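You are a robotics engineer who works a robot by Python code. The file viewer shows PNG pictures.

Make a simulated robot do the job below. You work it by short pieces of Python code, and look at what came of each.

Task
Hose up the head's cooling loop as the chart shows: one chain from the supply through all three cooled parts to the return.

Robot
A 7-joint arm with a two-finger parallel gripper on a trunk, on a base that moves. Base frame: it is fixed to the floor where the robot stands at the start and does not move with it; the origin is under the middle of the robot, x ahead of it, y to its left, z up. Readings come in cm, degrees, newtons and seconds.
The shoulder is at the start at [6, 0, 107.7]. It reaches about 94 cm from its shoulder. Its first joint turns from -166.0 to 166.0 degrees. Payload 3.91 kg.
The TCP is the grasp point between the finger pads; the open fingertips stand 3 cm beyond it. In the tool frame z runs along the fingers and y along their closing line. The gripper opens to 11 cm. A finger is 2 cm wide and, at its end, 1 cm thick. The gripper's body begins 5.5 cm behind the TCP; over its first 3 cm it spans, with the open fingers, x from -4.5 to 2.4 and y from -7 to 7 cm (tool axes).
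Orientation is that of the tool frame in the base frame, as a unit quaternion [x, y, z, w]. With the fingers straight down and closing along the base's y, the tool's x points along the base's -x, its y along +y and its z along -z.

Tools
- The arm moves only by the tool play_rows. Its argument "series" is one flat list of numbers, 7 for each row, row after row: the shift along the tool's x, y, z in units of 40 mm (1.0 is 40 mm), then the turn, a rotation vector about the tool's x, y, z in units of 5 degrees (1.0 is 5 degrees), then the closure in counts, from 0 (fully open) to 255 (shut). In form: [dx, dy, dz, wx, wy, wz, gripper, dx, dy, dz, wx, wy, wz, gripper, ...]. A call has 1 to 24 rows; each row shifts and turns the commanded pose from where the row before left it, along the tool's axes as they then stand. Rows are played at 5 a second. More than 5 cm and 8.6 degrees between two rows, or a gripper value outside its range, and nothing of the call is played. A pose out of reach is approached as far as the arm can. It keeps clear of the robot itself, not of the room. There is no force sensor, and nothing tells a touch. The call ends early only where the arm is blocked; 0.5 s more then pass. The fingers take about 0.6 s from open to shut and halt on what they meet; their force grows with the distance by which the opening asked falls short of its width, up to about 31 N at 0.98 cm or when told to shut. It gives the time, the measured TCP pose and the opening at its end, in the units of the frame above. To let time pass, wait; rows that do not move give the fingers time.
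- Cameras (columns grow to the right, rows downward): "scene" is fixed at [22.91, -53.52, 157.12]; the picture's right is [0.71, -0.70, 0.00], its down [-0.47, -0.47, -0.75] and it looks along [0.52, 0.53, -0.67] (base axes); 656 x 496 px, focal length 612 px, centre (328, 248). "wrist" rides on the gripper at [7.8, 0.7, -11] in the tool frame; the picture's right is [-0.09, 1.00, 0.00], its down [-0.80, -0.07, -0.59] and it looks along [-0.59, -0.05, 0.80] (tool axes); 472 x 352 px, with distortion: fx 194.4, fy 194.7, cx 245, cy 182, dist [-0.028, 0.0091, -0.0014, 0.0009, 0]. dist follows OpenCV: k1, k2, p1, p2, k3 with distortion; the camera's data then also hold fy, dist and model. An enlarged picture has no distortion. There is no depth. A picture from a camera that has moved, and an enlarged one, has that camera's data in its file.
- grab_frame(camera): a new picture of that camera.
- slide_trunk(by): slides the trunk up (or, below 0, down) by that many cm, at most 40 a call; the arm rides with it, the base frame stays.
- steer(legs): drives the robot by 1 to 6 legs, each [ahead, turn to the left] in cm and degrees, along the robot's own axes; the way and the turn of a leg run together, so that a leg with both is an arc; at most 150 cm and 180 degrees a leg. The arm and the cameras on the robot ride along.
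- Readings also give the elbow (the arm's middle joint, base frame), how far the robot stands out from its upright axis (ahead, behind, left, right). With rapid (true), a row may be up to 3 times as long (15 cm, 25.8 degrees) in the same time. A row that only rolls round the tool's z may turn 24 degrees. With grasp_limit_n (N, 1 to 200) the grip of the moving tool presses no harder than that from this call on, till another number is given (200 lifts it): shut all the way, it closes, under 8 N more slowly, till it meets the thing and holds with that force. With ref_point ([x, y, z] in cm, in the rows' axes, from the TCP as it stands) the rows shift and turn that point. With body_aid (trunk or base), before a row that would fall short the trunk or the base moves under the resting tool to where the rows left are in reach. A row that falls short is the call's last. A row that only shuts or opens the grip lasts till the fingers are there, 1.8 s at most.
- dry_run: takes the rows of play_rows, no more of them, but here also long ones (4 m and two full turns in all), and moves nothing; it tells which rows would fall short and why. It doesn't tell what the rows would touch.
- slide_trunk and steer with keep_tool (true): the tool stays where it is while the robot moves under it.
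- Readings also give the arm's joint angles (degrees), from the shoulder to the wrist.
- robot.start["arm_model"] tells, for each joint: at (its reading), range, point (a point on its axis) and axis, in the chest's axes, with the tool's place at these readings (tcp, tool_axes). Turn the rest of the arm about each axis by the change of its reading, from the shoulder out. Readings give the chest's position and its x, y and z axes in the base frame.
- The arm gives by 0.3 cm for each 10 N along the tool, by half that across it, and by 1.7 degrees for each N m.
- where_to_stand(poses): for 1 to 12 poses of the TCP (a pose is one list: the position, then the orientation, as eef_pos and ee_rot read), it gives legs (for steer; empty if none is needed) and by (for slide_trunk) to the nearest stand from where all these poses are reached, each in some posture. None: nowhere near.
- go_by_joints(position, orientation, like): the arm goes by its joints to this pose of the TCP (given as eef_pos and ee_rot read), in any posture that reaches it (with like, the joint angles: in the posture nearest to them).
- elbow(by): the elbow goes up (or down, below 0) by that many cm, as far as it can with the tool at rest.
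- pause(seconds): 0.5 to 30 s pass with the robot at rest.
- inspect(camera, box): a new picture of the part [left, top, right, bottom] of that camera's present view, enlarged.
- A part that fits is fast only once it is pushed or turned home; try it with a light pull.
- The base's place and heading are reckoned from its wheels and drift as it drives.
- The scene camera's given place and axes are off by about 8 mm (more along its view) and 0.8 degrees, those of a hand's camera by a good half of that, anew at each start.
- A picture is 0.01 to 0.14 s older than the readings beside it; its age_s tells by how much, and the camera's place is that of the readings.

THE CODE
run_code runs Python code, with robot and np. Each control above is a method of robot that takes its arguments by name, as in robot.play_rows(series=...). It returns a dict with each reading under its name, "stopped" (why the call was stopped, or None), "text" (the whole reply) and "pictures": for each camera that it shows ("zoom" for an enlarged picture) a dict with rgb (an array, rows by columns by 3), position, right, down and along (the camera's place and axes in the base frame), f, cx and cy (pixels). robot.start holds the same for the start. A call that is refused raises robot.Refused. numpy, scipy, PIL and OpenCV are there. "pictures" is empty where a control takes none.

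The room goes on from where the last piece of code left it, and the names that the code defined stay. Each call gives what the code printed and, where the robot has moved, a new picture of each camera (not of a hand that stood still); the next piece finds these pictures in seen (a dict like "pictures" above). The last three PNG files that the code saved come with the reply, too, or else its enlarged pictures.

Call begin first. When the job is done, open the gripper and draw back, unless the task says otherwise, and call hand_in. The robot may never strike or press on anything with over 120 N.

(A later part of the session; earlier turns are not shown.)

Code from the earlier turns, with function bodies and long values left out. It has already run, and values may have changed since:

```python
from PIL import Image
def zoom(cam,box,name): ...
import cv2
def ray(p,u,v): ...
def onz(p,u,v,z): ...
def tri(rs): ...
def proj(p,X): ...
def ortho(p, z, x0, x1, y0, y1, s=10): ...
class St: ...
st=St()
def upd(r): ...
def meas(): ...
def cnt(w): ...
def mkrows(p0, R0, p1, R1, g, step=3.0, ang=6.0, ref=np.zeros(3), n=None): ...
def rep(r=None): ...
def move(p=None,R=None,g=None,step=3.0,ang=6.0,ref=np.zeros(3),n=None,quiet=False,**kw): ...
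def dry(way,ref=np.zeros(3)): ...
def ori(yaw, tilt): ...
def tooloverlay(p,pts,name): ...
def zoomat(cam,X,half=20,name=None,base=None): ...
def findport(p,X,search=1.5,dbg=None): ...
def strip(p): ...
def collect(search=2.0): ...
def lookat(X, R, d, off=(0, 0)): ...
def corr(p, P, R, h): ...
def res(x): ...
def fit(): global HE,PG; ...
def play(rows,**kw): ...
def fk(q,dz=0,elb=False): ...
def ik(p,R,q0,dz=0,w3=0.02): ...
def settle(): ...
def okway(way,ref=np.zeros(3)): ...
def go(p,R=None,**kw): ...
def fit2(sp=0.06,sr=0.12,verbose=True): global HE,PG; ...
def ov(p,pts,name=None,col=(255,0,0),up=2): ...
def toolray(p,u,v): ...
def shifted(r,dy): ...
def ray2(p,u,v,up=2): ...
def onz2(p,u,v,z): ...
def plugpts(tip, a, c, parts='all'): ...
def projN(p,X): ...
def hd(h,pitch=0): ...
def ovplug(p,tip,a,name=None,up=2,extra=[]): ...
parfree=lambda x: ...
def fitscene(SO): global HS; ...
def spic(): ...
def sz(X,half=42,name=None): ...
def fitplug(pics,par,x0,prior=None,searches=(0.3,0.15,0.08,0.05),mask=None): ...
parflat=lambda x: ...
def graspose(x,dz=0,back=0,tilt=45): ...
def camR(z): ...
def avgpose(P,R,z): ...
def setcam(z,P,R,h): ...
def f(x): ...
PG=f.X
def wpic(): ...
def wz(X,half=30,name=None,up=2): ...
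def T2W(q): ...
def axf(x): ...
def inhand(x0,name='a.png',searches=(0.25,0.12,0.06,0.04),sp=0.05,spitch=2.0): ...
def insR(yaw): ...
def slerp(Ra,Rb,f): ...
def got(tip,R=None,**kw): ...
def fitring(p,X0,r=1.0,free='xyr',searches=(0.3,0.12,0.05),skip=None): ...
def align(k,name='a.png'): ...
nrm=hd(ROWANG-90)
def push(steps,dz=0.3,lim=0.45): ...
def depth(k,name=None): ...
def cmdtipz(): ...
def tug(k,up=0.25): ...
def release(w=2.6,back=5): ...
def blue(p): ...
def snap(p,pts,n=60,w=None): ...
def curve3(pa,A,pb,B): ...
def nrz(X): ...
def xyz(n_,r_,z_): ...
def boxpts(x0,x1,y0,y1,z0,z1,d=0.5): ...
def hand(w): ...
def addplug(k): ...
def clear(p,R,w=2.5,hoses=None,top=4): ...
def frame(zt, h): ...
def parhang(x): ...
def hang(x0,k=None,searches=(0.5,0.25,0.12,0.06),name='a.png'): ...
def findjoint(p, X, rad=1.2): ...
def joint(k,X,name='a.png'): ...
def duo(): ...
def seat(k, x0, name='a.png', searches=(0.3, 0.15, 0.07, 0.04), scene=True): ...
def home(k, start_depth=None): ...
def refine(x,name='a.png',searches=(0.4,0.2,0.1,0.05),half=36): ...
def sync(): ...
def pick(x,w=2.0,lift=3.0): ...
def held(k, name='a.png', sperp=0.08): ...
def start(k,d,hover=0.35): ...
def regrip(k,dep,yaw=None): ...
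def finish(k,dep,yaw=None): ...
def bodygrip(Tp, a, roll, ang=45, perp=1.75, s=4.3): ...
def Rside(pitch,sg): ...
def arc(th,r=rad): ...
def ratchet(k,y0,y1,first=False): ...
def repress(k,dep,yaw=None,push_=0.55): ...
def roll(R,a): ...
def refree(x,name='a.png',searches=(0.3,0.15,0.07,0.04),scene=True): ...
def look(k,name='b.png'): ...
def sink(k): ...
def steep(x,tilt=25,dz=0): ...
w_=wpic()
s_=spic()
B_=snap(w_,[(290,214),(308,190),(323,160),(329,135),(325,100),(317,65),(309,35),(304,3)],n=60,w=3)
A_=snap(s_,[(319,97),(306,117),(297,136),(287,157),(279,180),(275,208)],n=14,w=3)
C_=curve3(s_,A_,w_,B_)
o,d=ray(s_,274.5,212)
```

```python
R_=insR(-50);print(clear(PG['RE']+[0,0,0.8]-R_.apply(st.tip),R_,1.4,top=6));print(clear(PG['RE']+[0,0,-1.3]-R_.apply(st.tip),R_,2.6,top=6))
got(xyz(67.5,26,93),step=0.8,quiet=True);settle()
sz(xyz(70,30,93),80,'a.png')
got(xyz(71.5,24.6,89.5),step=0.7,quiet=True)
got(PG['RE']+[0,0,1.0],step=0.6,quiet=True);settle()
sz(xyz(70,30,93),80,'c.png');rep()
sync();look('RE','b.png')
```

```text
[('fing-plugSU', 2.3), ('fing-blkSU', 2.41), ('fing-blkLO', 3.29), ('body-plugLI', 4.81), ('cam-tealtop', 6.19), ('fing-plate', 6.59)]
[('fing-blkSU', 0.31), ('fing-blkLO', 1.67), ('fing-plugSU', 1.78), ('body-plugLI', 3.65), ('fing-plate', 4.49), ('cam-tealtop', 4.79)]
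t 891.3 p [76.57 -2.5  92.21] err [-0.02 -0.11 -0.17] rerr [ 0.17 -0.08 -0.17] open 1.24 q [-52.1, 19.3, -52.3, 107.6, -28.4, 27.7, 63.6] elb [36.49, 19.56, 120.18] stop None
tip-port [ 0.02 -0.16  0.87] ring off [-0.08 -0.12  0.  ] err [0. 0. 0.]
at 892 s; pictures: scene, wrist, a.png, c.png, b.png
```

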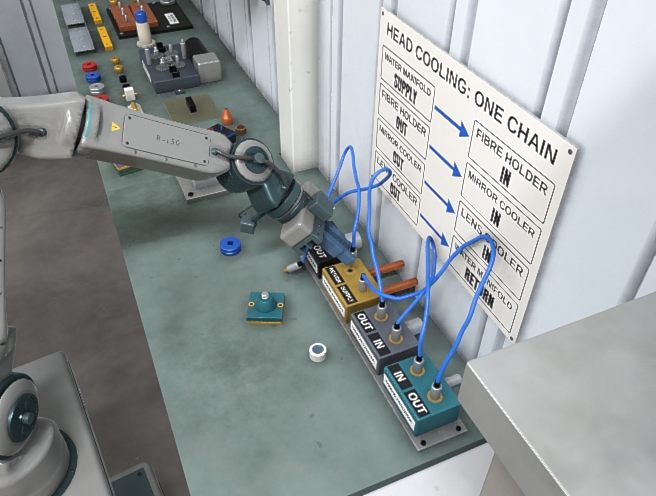

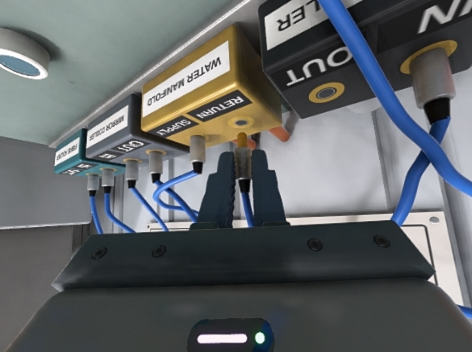

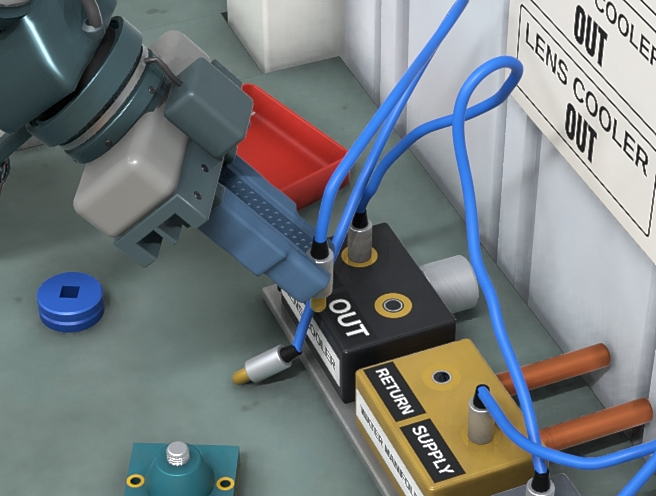

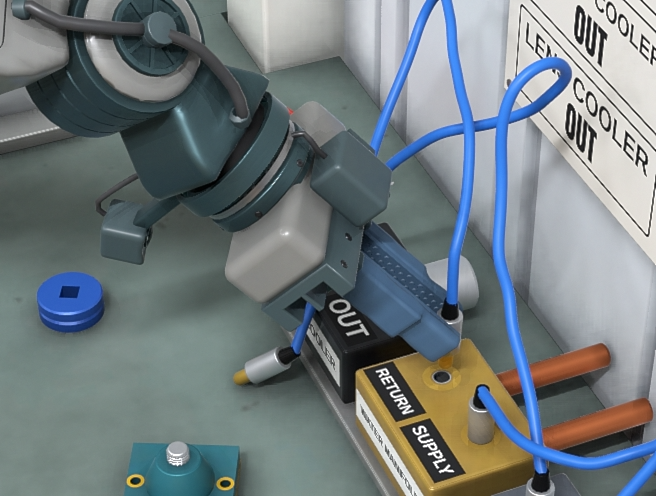

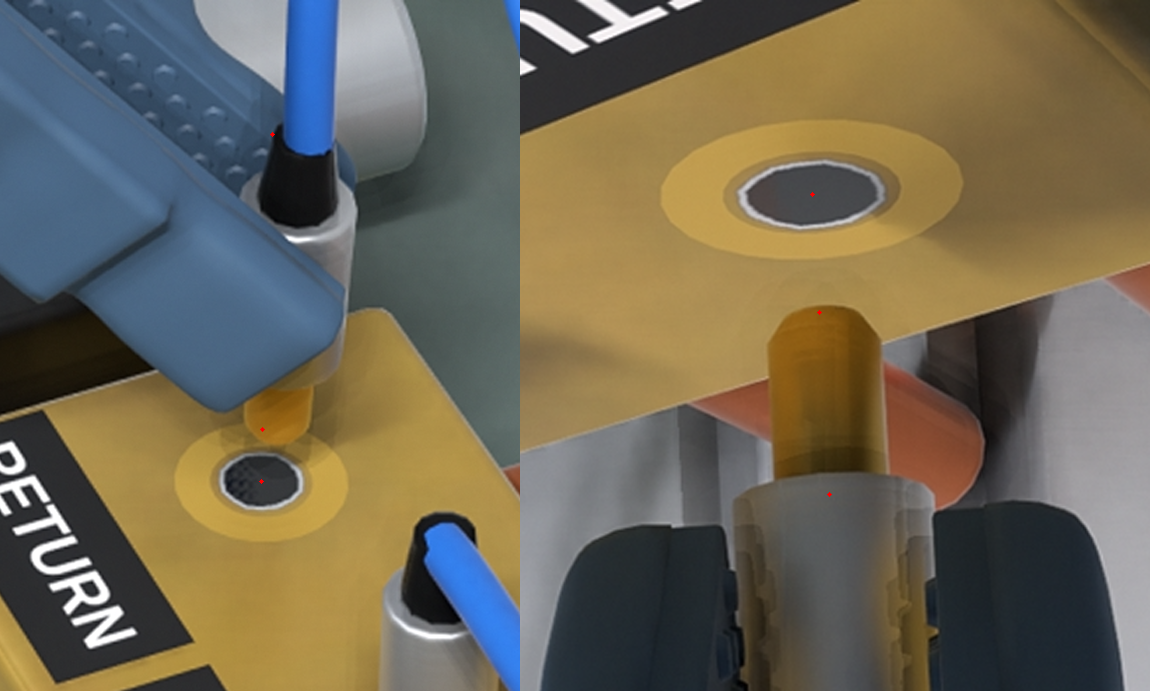

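```python
st.ih=st.ih+np.array([-0.07,0,0.16,2.8,0])
d,a=held('RE',sperp=0.15)
T0=st.p+st.R.apply(st.tip)
got(T0-d*np.array([1,1,0])-[0,0,0.3],insR(-50),quiet=True);settle()
look('RE','b.png')
```

```text
inhand [ 1.61 -0.02  4.62 47.51 -0.72] perp 2.26 tip-port [ 0.15 -0.07  0.83] lean [-2.34  1.  ] ring off [ 0.02 -0.18 -0.05]
tip-port [ 0.05 -0.12  0.44] ring off [ 0.03 -0.05  0.  ] err [ 0.04  0.06 -0.04]
at 893 s; pictures: scene, wrist, a.png, b.png
```

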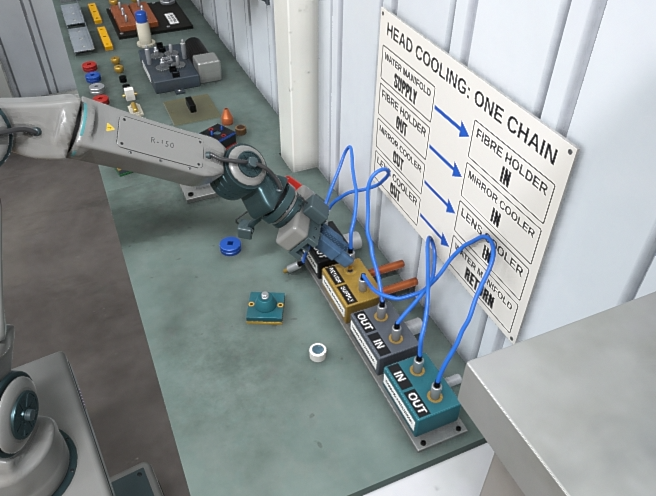

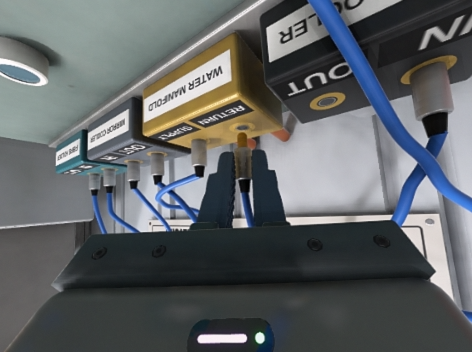

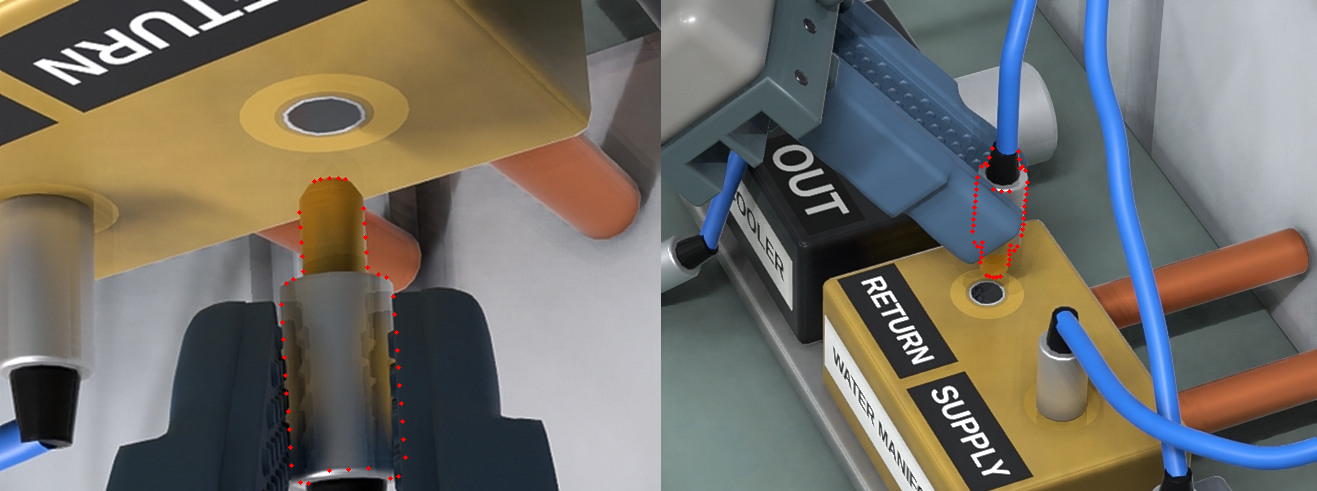

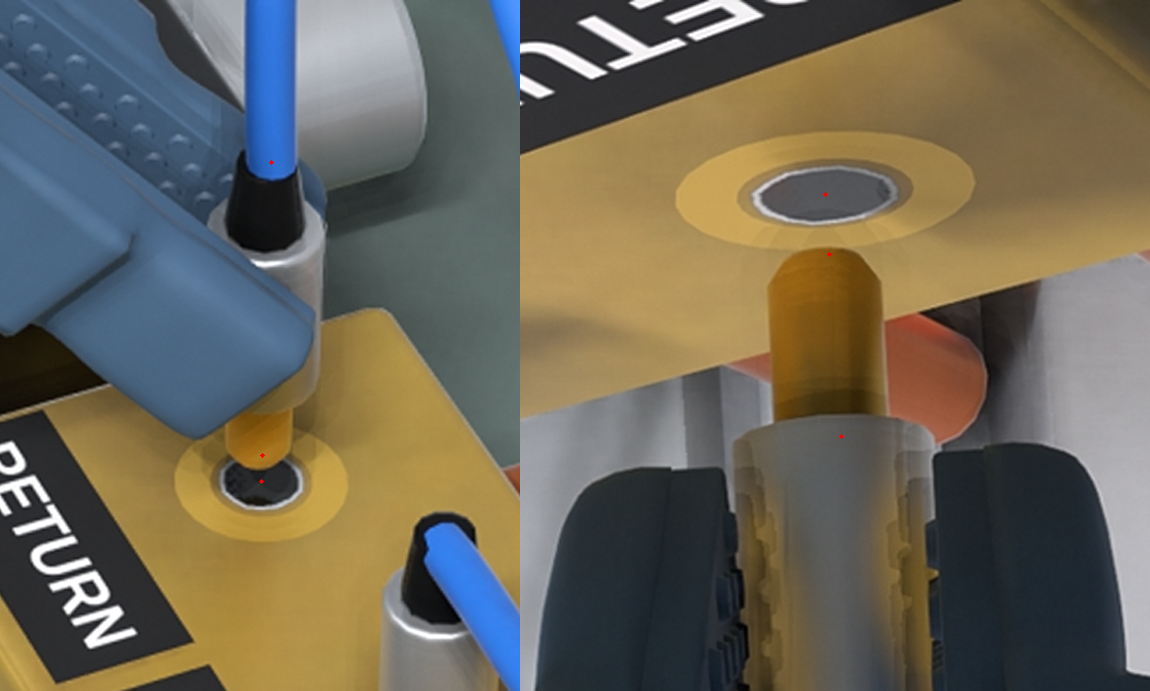

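```python
move(st.p+xyz(0.04,0.01,0),quiet=True);move(st.p-[0,0,0.75],step=0.2,quiet=True)
dep=sink('RE');look('RE','c.png')
```

```text
depth 0.19 err [0.14 0.25 0.07] 1.26
depth 0.34 err [0.05 0.05 0.14] 1.26
depth 0.43 err [0.06 0.04 0.26] 1.26
depth 0.68 err [0.02 0.1  0.2 ] 1.26
depth 0.76 err [0.05 0.06 0.35] 1.26
tip-port [ 0.11 -0.11 -0.73] ring off [ 0.18 -0.18  0.  ] err [0.05 0.06 0.35]
at 899 s; pictures: scene, wrist, b.png, c.png
```

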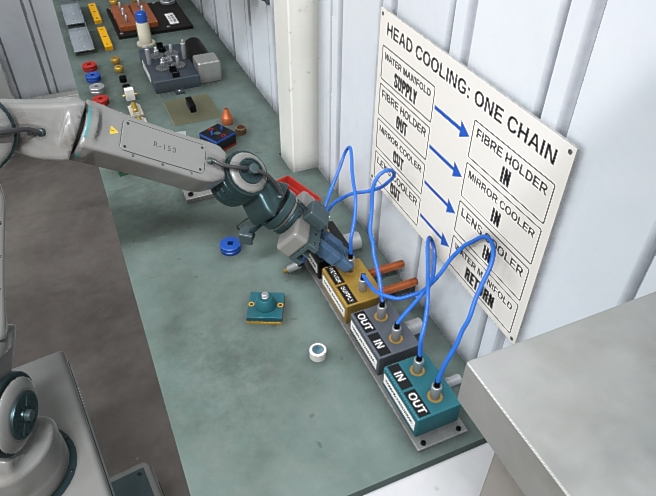

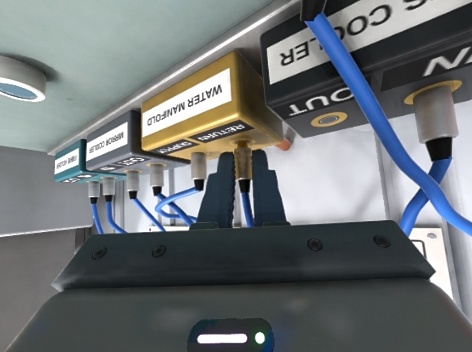

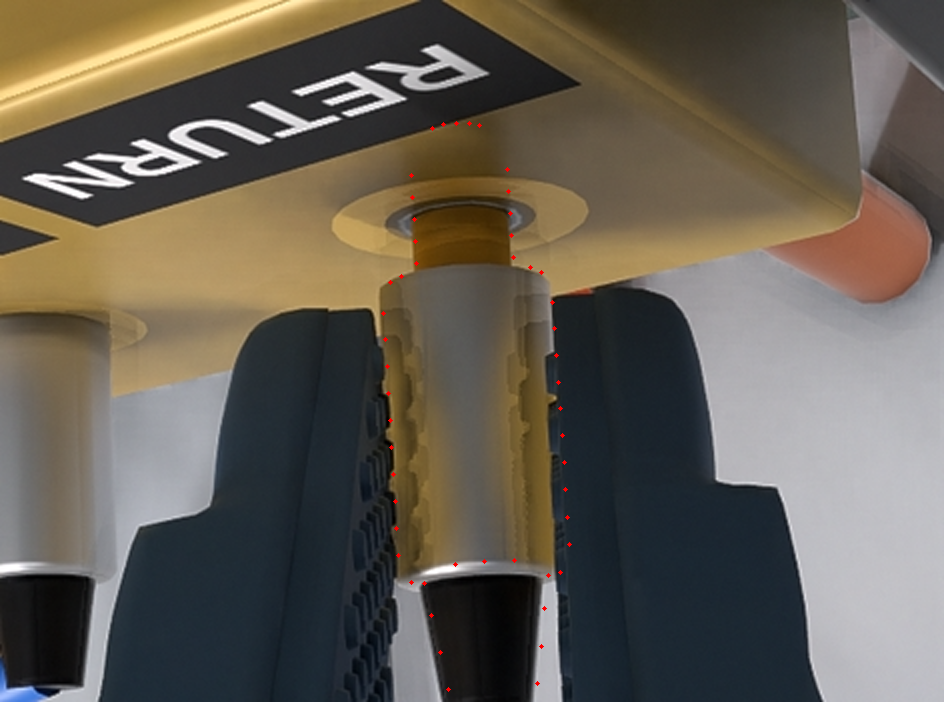

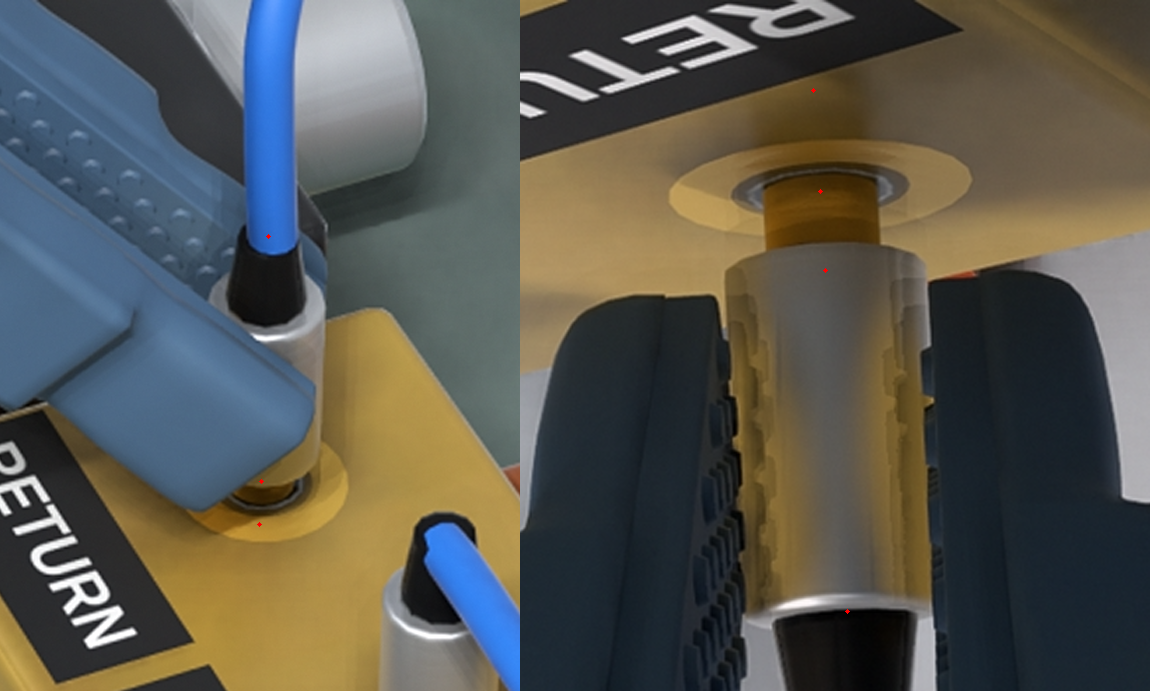

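```python
finish('RE',dep,-50)
sz(xyz(70,30,93),80,'c.png');
```

```text
fix [ 0.18 -0.23 -0.03] 0.004
t 903.1 p [76.45 -2.46 90.62] err [-0.19  0.16 -0.  ] rerr [ 0.12 -0.28  0.32] open 1.26 q [-51.9, 20.7, -52.2, 109.2, -29.2, 25.0, 65.1] elb [37.24, 19.76, 120.09] stop None
in hand shift [-0.08 -0.  ]
depth 0.75
cmd -0.98 depth 0.77 err [-0.13  0.09  0.32]
cmd -1.28 depth 0.88 err [-0.15  0.17  0.49]
cmd -1.58 depth 1.18 err [-0.09  0.16  0.5 ]
cmd -1.72 depth 1.34 err [-0.13  0.17  0.38]
final depth 1.33 [-0.13  0.17  0.49]
cmd tip z -1.13 tip z -1.29 err n,row,z [-0.11  0.15 -0.15] rerr [0.36 0.12 0.24] 1.26
depth under pull 1.34
t 913.4 p [74.13  0.17 94.  ] err [-0.24  0.08  0.1 ] rerr [0.2  0.04 0.13] open 2.64 q [-61.8, 14.1, -57.1, 110.6, -34.7, 32.2, 69.4] elb [33.16, 19.07, 121.51] stop None
RE depth 1.34 lean [-0.65  0.36] off [-0.01  0.  ] e 0.008 err [-0.17  0.06  0.12]
at 914 s; pictures: scene, wrist, a.png, b.png, c.png
```

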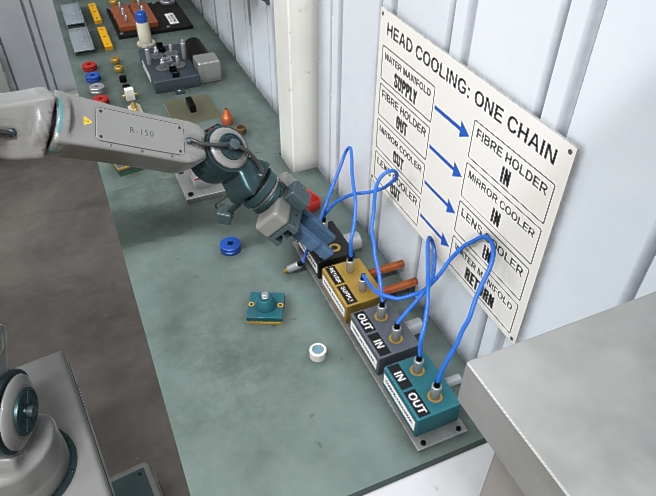

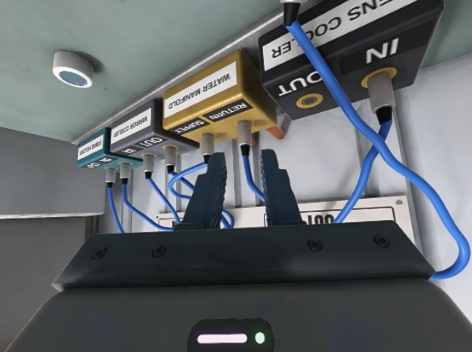

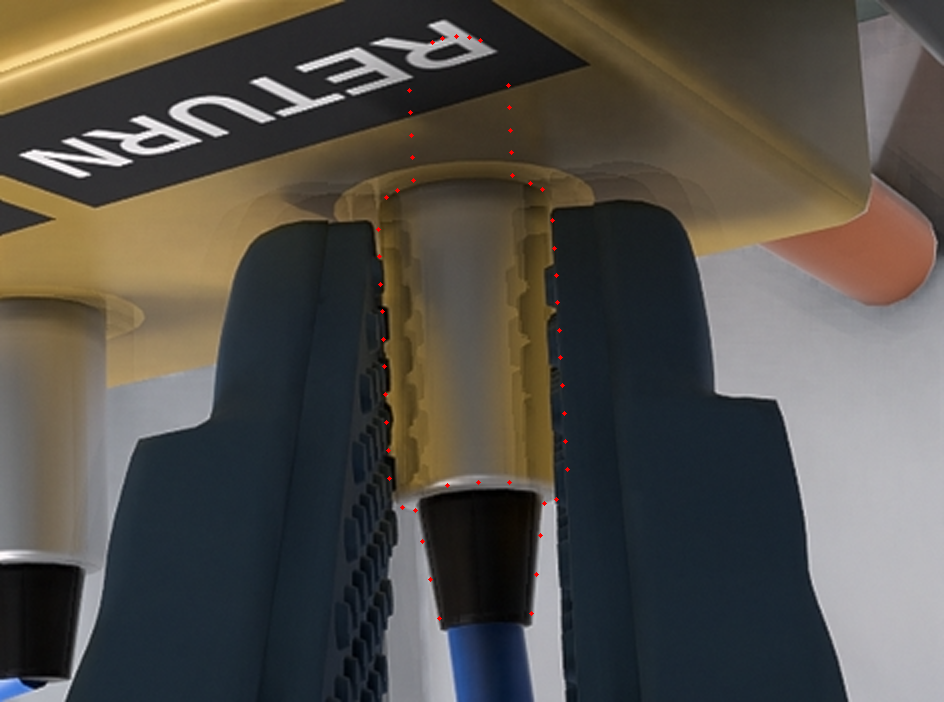

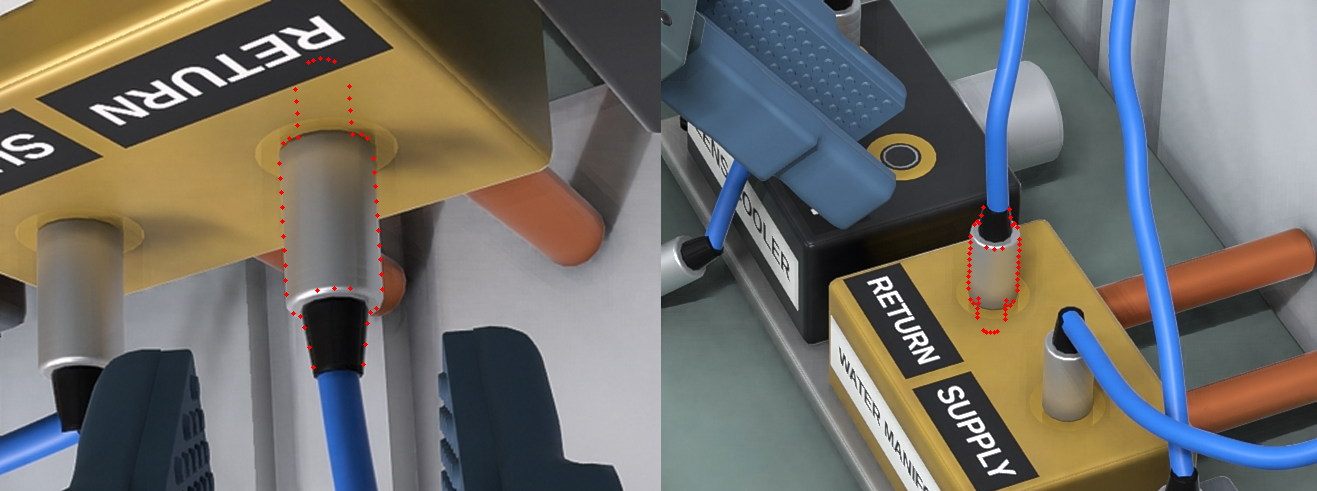

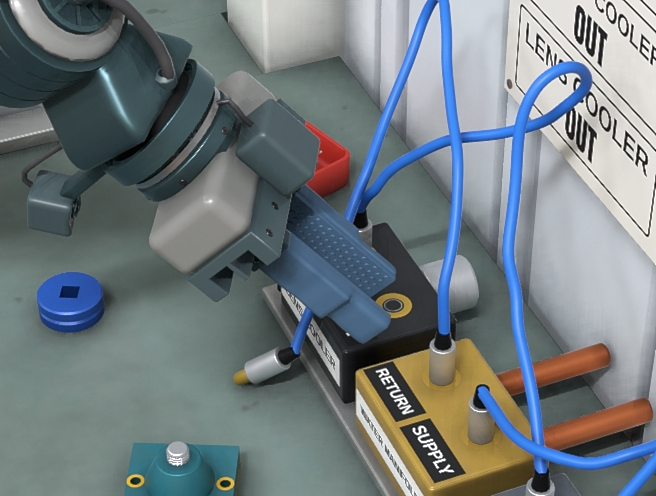

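```python
go(st.p+st.R.apply([0,0,-5])+xyz(-5,4,0),quiet=True);settle()
w_=wpic();s_=spic()
Image.fromarray(cv2.resize(w_['rgb'],None,fx=2,fy=2,interpolation=cv2.INTER_CUBIC)).save('b.png')
zs=sz(xyz(69,33,88),55,'a.png')
```

```text
at 916 s; pictures: scene, wrist, b.png, a.png
```

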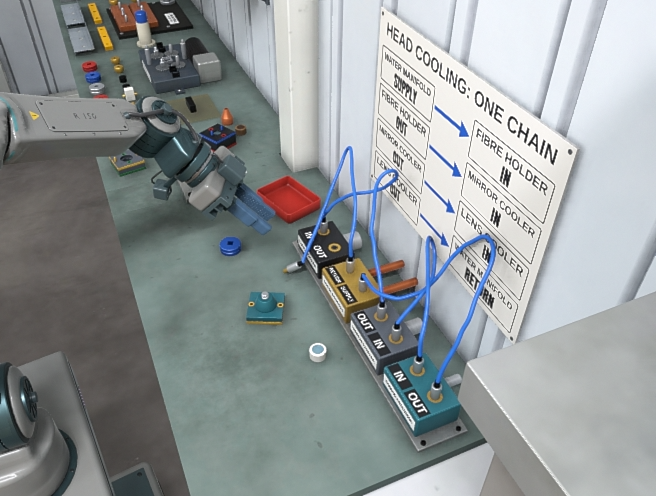

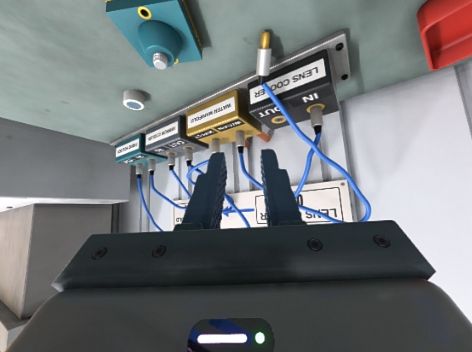

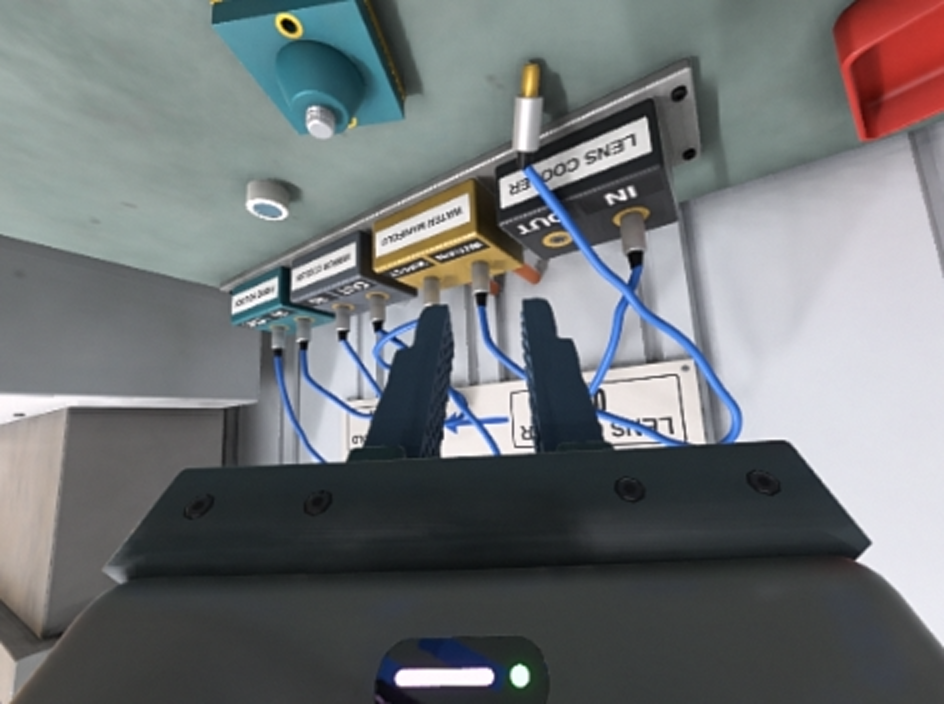

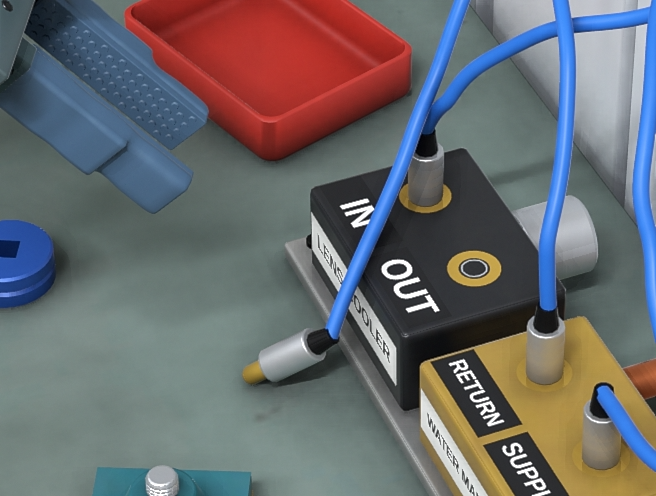

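```python
Tt,e1=tri([ray2(w_,531,62),ray(zs,244,378)]);Th,e2=tri([ray2(w_,525,167),ray(zs,331,336)])
print(nrz(Tt),e1,nrz(Th),e2,np.linalg.norm(Tt-Th));a=(Tt-Th)/np.linalg.norm(Tt-Th)
x0=np.r_[Tt,np.degrees(np.arctan2(a[1],a[0])),np.degrees(np.arcsin(a[2]))]
B_=snap(w_,[(264,85),(277,104),(294,127),(312,146),(332,163),(350,180),(363,198),(368,209)],n=80,w=3)
A_=snap(zs,[(334,322),(352,275),(380,215),(408,150),(435,80),(460,3)],n=14,w=10)
C_=curve3(zs,A_,w_,B_);print(np.c_[nrz(C_[:,:3]),C_[:,3]].round(2));HD=C_[:,:3]
xfree=refree(x0);Tp,a=parfree(xfree);print(nrz(Tp),nrz(a))
for an_ in (45,35):
  for rl in (-15,0,15):
    p_,R_=bodygrip(Tp,a,rl,ang=an_);print(an_,rl,nrz(p_),nrz(R_.apply([0,0,1])),clear(p_,R_,2.2,{'D':HD},top=6))
```

```text
[65.29 33.32 82.3 ] [0.04, 0.04] [68.27 31.26 85.23] [0.04, 0.04] 4.660011904684605
[[68.51 31.5  85.61  0.  ]
 [69.05 31.86 86.42  0.  ]
 [69.66 32.19 87.17  0.01]
 [70.23 32.55 87.95  0.  ]
 [70.87 32.89 88.67  0.01]
 [71.46 33.27 89.42  0.  ]
 [72.05 33.66 90.14  0.01]
 [72.66 34.08 90.84  0.01]
 [73.34 34.52 91.51  0.01]
 [73.95 35.   92.16  0.  ]
 [74.51 35.56 92.85  0.01]
 [75.13 36.1  93.48  0.01]
 [75.74 36.65 94.12  0.01]
 [76.34 37.19 94.79  0.01]]
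[ 73.03   7.63  82.32 122.75 -39.46] 0.009 tip in tool [ 8.2   2.69 13.15] axis [ 0.99  0.1  -0.09]
[65.43 33.32 82.32] [-0.62  0.46 -0.64]
45 -15 [66.97 31.63 86.35] [ 0.02  0.21 -0.98] [('fing-D', 0.39), ('fing-blkLO', 0.73), ('fing-plate', 0.88), ('fing-bench', 0.93), ('body-D', 1.79), ('fing-teal', 2.07)]
45 0 [67.21 32.02 86.4 ] [-0.08  0.06 -1.  ] [('fing-D', 0.19), ('fing-blkLO', 0.21), ('body-D', 0.37), ('fing-plate', 0.62), ('body-plugLI', 0.69), ('fing-bench', 1.32)]
45 15 [67.51 32.36 86.35] [-0.2  -0.08 -0.98] [('fing-blkLO', -0.4), ('body-plugLI', -0.31), ('fing-D', 0.21), ('body-D', 0.21), ('fing-plate', 0.23), ('fing-bench', 0.93)]
35 -15 [66.97 31.63 86.35] [-0.14  0.29 -0.95] [('fing-D', 0.35), ('fing-blkLO', 0.73), ('body-D', 0.79), ('fing-bench', 0.84), ('fing-plate', 0.97), ('body-plugLI', 1.52)]
35 0 [67.21 32.02 86.4 ] [-0.22  0.16 -0.96] [('fing-blkLO', 0.06), ('body-plugLI', 0.19), ('fing-D', 0.22), ('body-D', 0.26), ('fing-plate', 0.53), ('fing-bench', 1.23)]
35 15 [67.51 32.36 86.35] [-0.31  0.05 -0.95] [('body-plugLI', -0.52), ('fing-blkLO', -0.46), ('fing-D', -0.14), ('body-D', 0.11), ('fing-plate', 0.14), ('fing-bench', 0.84)]
at 916 s; pictures: scene, wrist, a.png
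```

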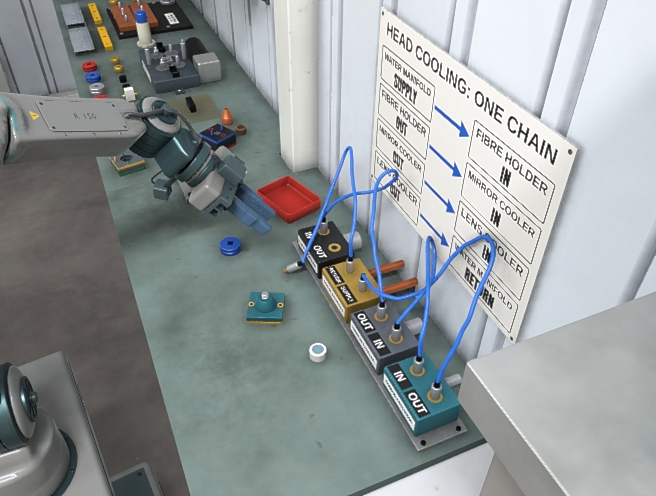

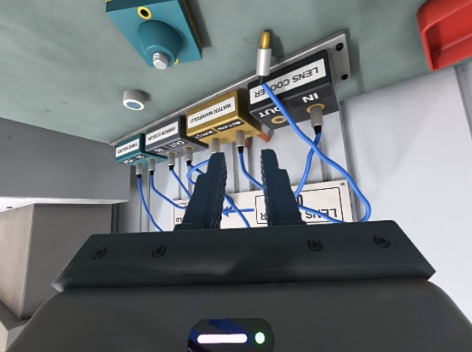

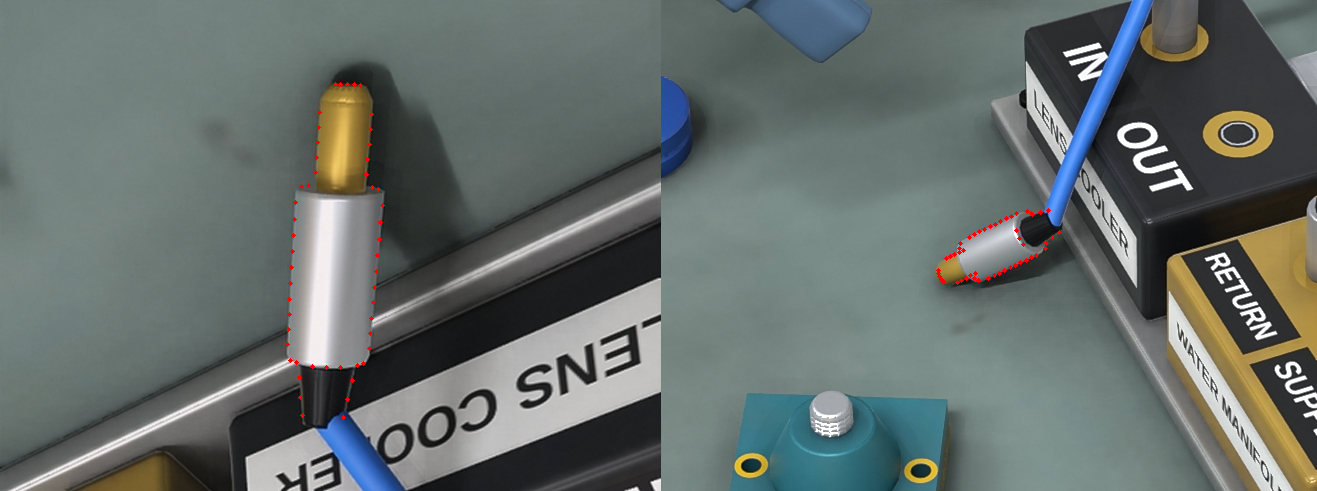

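```python
res=[]
HDd=np.vstack([HD[i]+(HD[i+1]-HD[i])*t for i in range(len(HD)-1) for t in (0,.33,.67)])
for an_ in (45,50,55):
  for rl in (-15,-22,-30,-38):
    p_,R_=bodygrip(Tp,a,rl,ang=an_,perp=1.8);c=clear(p_,R_,2.0,{'D':HDd},top=5)
    print(an_,rl,nrz(R_.apply([0,0,1])),c)
```

```text
45 -15 [ 0.02  0.21 -0.98] [('fing-D', 0.33), ('fing-blkLO', 0.81), ('fing-plate', 0.92), ('fing-bench', 0.99), ('body-D', 1.83)]
45 -22 [ 0.05  0.29 -0.96] [('fing-D', 0.36), ('fing-bench', 0.84), ('fing-blkLO', 1.04), ('fing-plate', 1.04), ('fing-teal', 1.98)]
45 -30 [ 0.08  0.38 -0.92] [('fing-D', 0.41), ('fing-bench', 0.69), ('fing-plate', 0.96), ('fing-blkLO', 1.3), ('fing-teal', 1.93)]
45 -38 [ 0.1   0.46 -0.88] [('fing-D', 0.48), ('fing-bench', 0.54), ('fing-plate', 0.82), ('fing-blkLO', 1.51), ('fing-teal', 2.0)]
50 -15 [ 0.1   0.18 -0.98] [('fing-D', 0.29), ('fing-blkLO', 0.77), ('fing-plate', 0.96), ('fing-bench', 1.05), ('fing-teal', 2.11)]
50 -22 [ 0.13  0.26 -0.96] [('fing-D', 0.32), ('fing-bench', 0.87), ('fing-plate', 0.95), ('fing-blkLO', 0.96), ('fing-teal', 1.98)]
50 -30 [ 0.17  0.35 -0.92] [('fing-D', 0.38), ('fing-bench', 0.66), ('fing-plate', 0.8), ('fing-blkLO', 1.11), ('fing-teal', 1.95)]
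50 -38 [ 0.19  0.45 -0.87] [('fing-D', 0.46), ('fing-bench', 0.47), ('fing-plate', 0.63), ('fing-blkLO', 1.29), ('body-tealtop', 1.72)]
55 -15 [ 0.17  0.14 -0.98] [('fing-D', 0.24), ('fing-blkLO', 0.64), ('fing-bench', 0.98), ('fing-plate', 0.98), ('fing-teal', 2.1)]
55 -22 [ 0.21  0.22 -0.95] [('fing-D', 0.3), ('fing-blkLO', 0.75), ('fing-bench', 0.8), ('fing-plate', 0.84), ('fing-teal', 1.99)]
55 -30 [ 0.25  0.33 -0.91] [('fing-D', 0.38), ('fing-bench', 0.61), ('fing-plate', 0.68), ('fing-blkLO', 0.9), ('fing-teal', 1.99)]
55 -38 [ 0.27  0.43 -0.86] [('fing-D', 0.42), ('fing-bench', 0.43), ('fing-plate', 0.46), ('fing-blkLO', 1.07), ('body-tealtop', 1.27)]
at 916 s; pictures: none, as the robot has not moved
```

```python
pG,RG=bodygrip(Tp,a,-24,perp=1.8)
zt=RG.apply([0,0,1])
for s in (8,5,2.5,1,0): print(s,clear(pG-zt*s,RG,2.1,{'D':HDd},top=4))
print(okway([(pG-zt*9-nrm*3,RG),(pG,RG)]))
go(pG-zt*9-nrm*3,RG,g=cnt(2.1),quiet=True)
go(pG-zt*2.5-nrm*0.3,RG,step=1.2,quiet=True);settle();rep()
xfree=refree(xfree)
```

```text
8 [('fing-D', 4.21), ('fing-blkLO', 4.63), ('fing-blkSU', 4.7), ('fing-tealtop', 5.52)]
5 [('fing-D', 1.88), ('fing-blkLO', 2.41), ('fing-blkSU', 3.46), ('fing-teal', 4.18)]
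2.5 [('fing-D', 0.52), ('fing-blkLO', 1.35), ('fing-teal', 2.39), ('fing-plate', 2.86)]
1 [('fing-D', 0.49), ('fing-blkLO', 1.19), ('fing-plate', 1.7), ('fing-bench', 1.73)]
0 [('fing-D', 0.39), ('fing-bench', 0.79), ('fing-plate', 1.08), ('fing-blkLO', 1.09)]
True
t 920.3 p [72.82  5.   88.74] err [-0.12  0.25  0.05] rerr [ 0.33 -0.14  0.28] open 2.14 q [-39.6, 25.9, -54.7, 98.8, 42.9, 69.9, -2.6] elb [41.09, 17.94, 118.36] stop None
[ 72.92   7.55  82.42 123.79 -38.69] 0.009 tip in tool [ 1.28 -0.14  6.72] axis [ 0.72 -0.01  0.7 ]
at 921 s; pictures: scene, wrist, a.png
```

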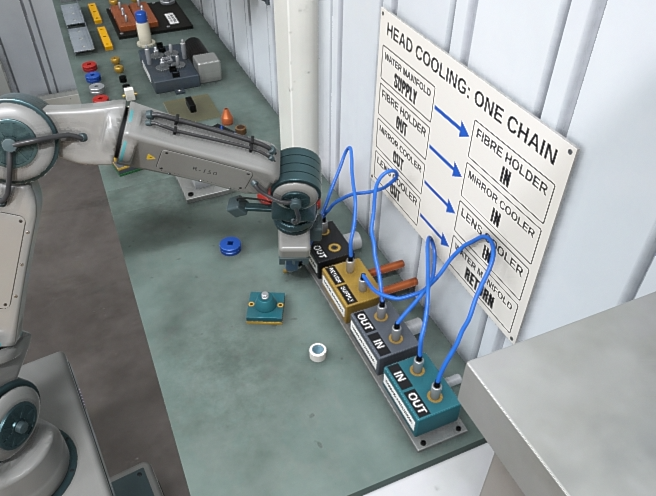

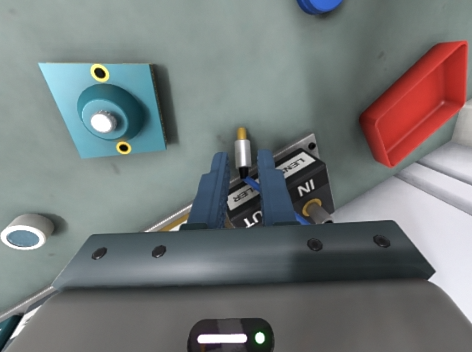

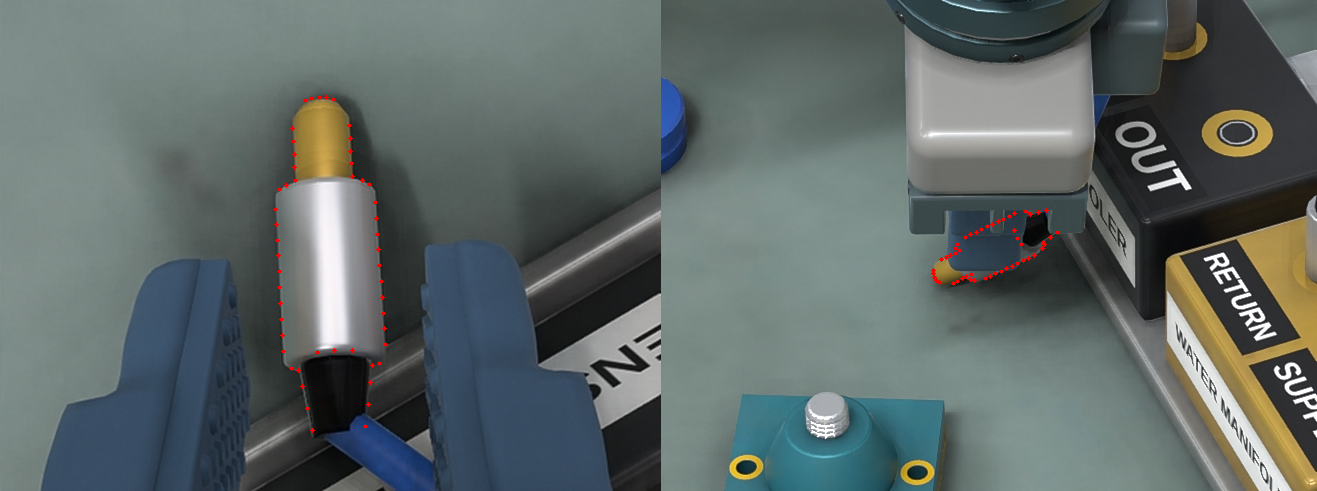

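```python
Tp,a=parfree(xfree);t=st.Re.inv().apply(Tp-st.Pe);dt=t-np.array([1.8,0,4.28])
move(st.p+st.Re.apply(dt*np.array([0.2,1,0.7])),step=0.6,quiet=True);move(st.p+st.Re.apply(dt*np.array([0.8,0,0.3])),step=0.4,quiet=True)
xfree=refree(xfree,'c.png',searches=(0.2,0.1,0.05));rep()
```

```text
[ 72.96   7.58  82.26 123.14 -39.77] 0.005 tip in tool [ 1.76 -0.02  4.43] axis [ 0.7  -0.01  0.71]
t 923.2 p [73.53  5.28 86.35] err [-0.13  0.29  0.04] rerr [ 0.33 -0.14  0.28] open 2.14 q [-38.2, 28.2, -52.8, 99.6, 45.0, 67.7, -4.3] elb [42.7, 18.24, 117.39] stop None
at 923 s; pictures: scene, wrist, c.png
```

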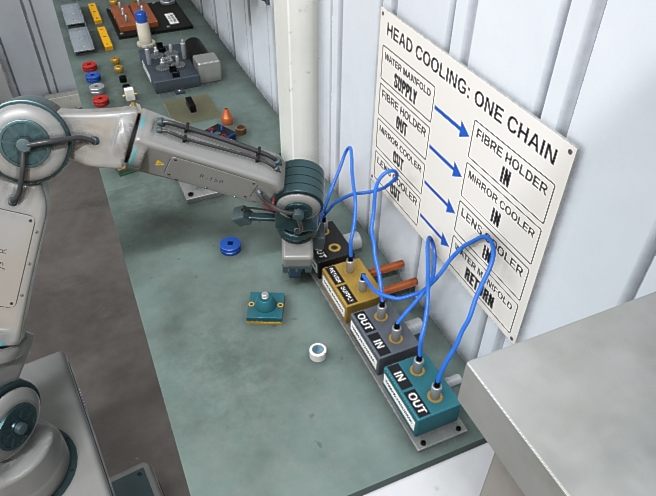

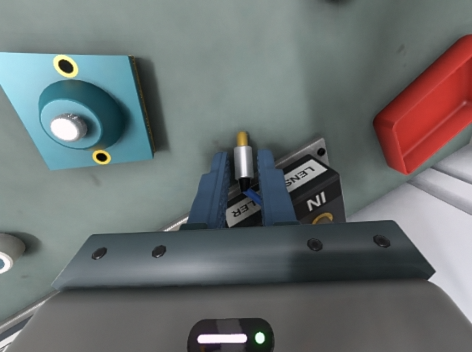

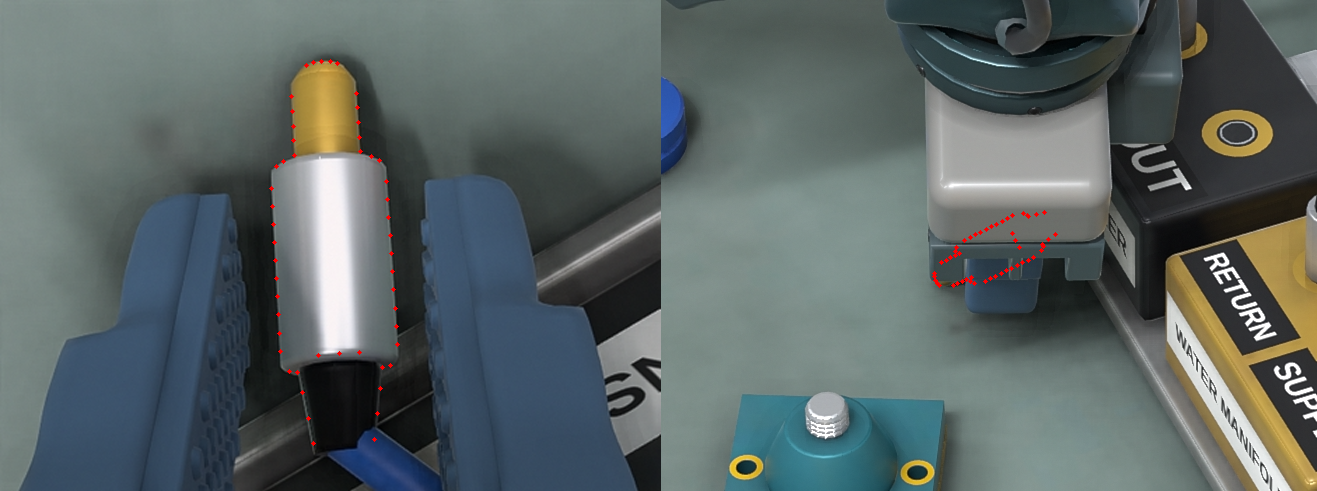

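```python
move(st.p+st.R.apply([0,0,0.1]),quiet=True)
move(g=255,grasp_limit_n=200)
move(st.p+[0,0,2.0]-nrm*1.0,step=0.7)
if st.r['opening']>1.0: inhand(np.array([1.8,0,4.3,45,0]),sp=0.1)
R_=insR(-25);way=[(xyz(62,33,90),slerp(st.R,R_,0.3)),(xyz(63,32,91),R_),(PG['LO']+[0,0,1],R_)]
print(okway(way,st.tip))
for p_,Rw in way: print(clear(p_-Rw.apply(st.tip),Rw,1.4))
```

```text
t 924.2 p [73.53  5.19 86.22] err [-0.15  0.17  0.  ] rerr [ 0.33 -0.14  0.28] open 1.26 q [-38.1, 28.3, -52.7, 99.6, 45.1, 67.6, -4.3] elb [42.7, 18.24, 117.39] stop None
t 925.4 p [72.47  5.65 88.26] err [-0.28  0.27  0.04] rerr [ 0.33 -0.14  0.28] open 1.26 q [-40.0, 25.2, -54.0, 100.2, 42.5, 68.4, -2.3] elb [40.84, 17.97, 118.64] stop None
inhand [ 1.8  -0.    4.24 44.9  -0.  ] perp 1.72 s 4.27
True
[('fing-tealtop', 5.79), ('fing-teal', 7.25), ('fing-blkLO', 7.38), ('fing-blkSU', 8.28)]
[('fing-tealtop', 6.79), ('fing-teal', 8.62), ('fing-blkLO', 8.94), ('fing-blkSU', 9.79)]
[('fing-plugLI', 2.13), ('fing-blkLO', 2.58), ('fing-blkSU', 3.52), ('fing-plugRE', 3.89)]
at 926 s; pictures: scene, wrist, a.png
```

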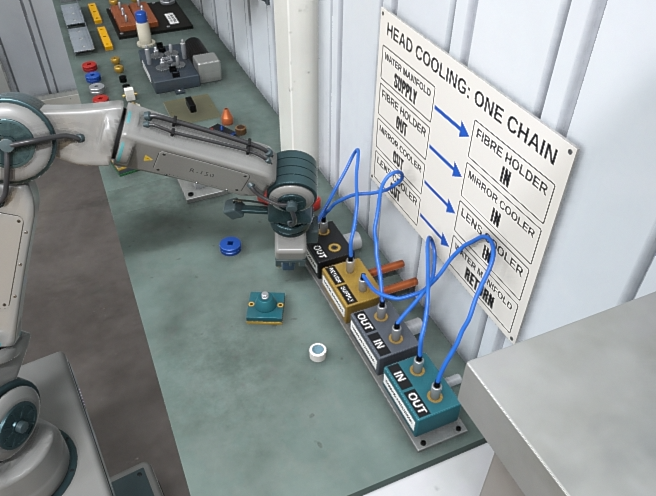

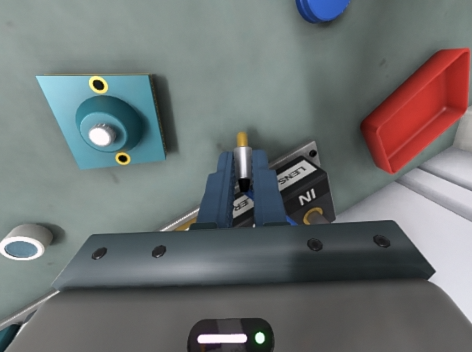

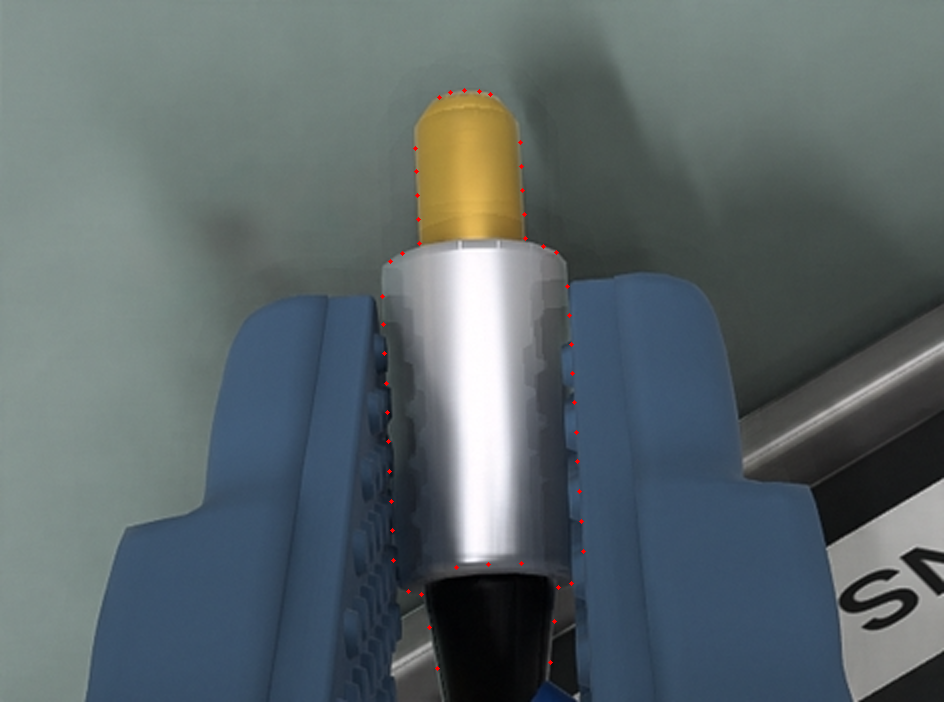

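```python
got(*way[0],step=1.0,ang=4,quiet=True);got(*way[1],step=1.0,ang=4,quiet=True);settle()
sz(xyz(72,31,96),90,'a.png')
got(xyz(70.5,30.7,89.5),step=0.8,quiet=True);settle();rep()
sz(xyz(72,31,96),90,'b.png');
```

```text
t 933.6 p [75.09  4.3  93.74] err [-0.18  0.22 -0.03] rerr [ 0.25 -0.35  0.  ] open 1.26 q [-58.3, 6.9, -50.9, 116.0, -27.7, 18.5, 43.3] elb [30.02, 15.62, 122.72] stop None
at 934 s; pictures: scene, wrist, a.png, b.png
```

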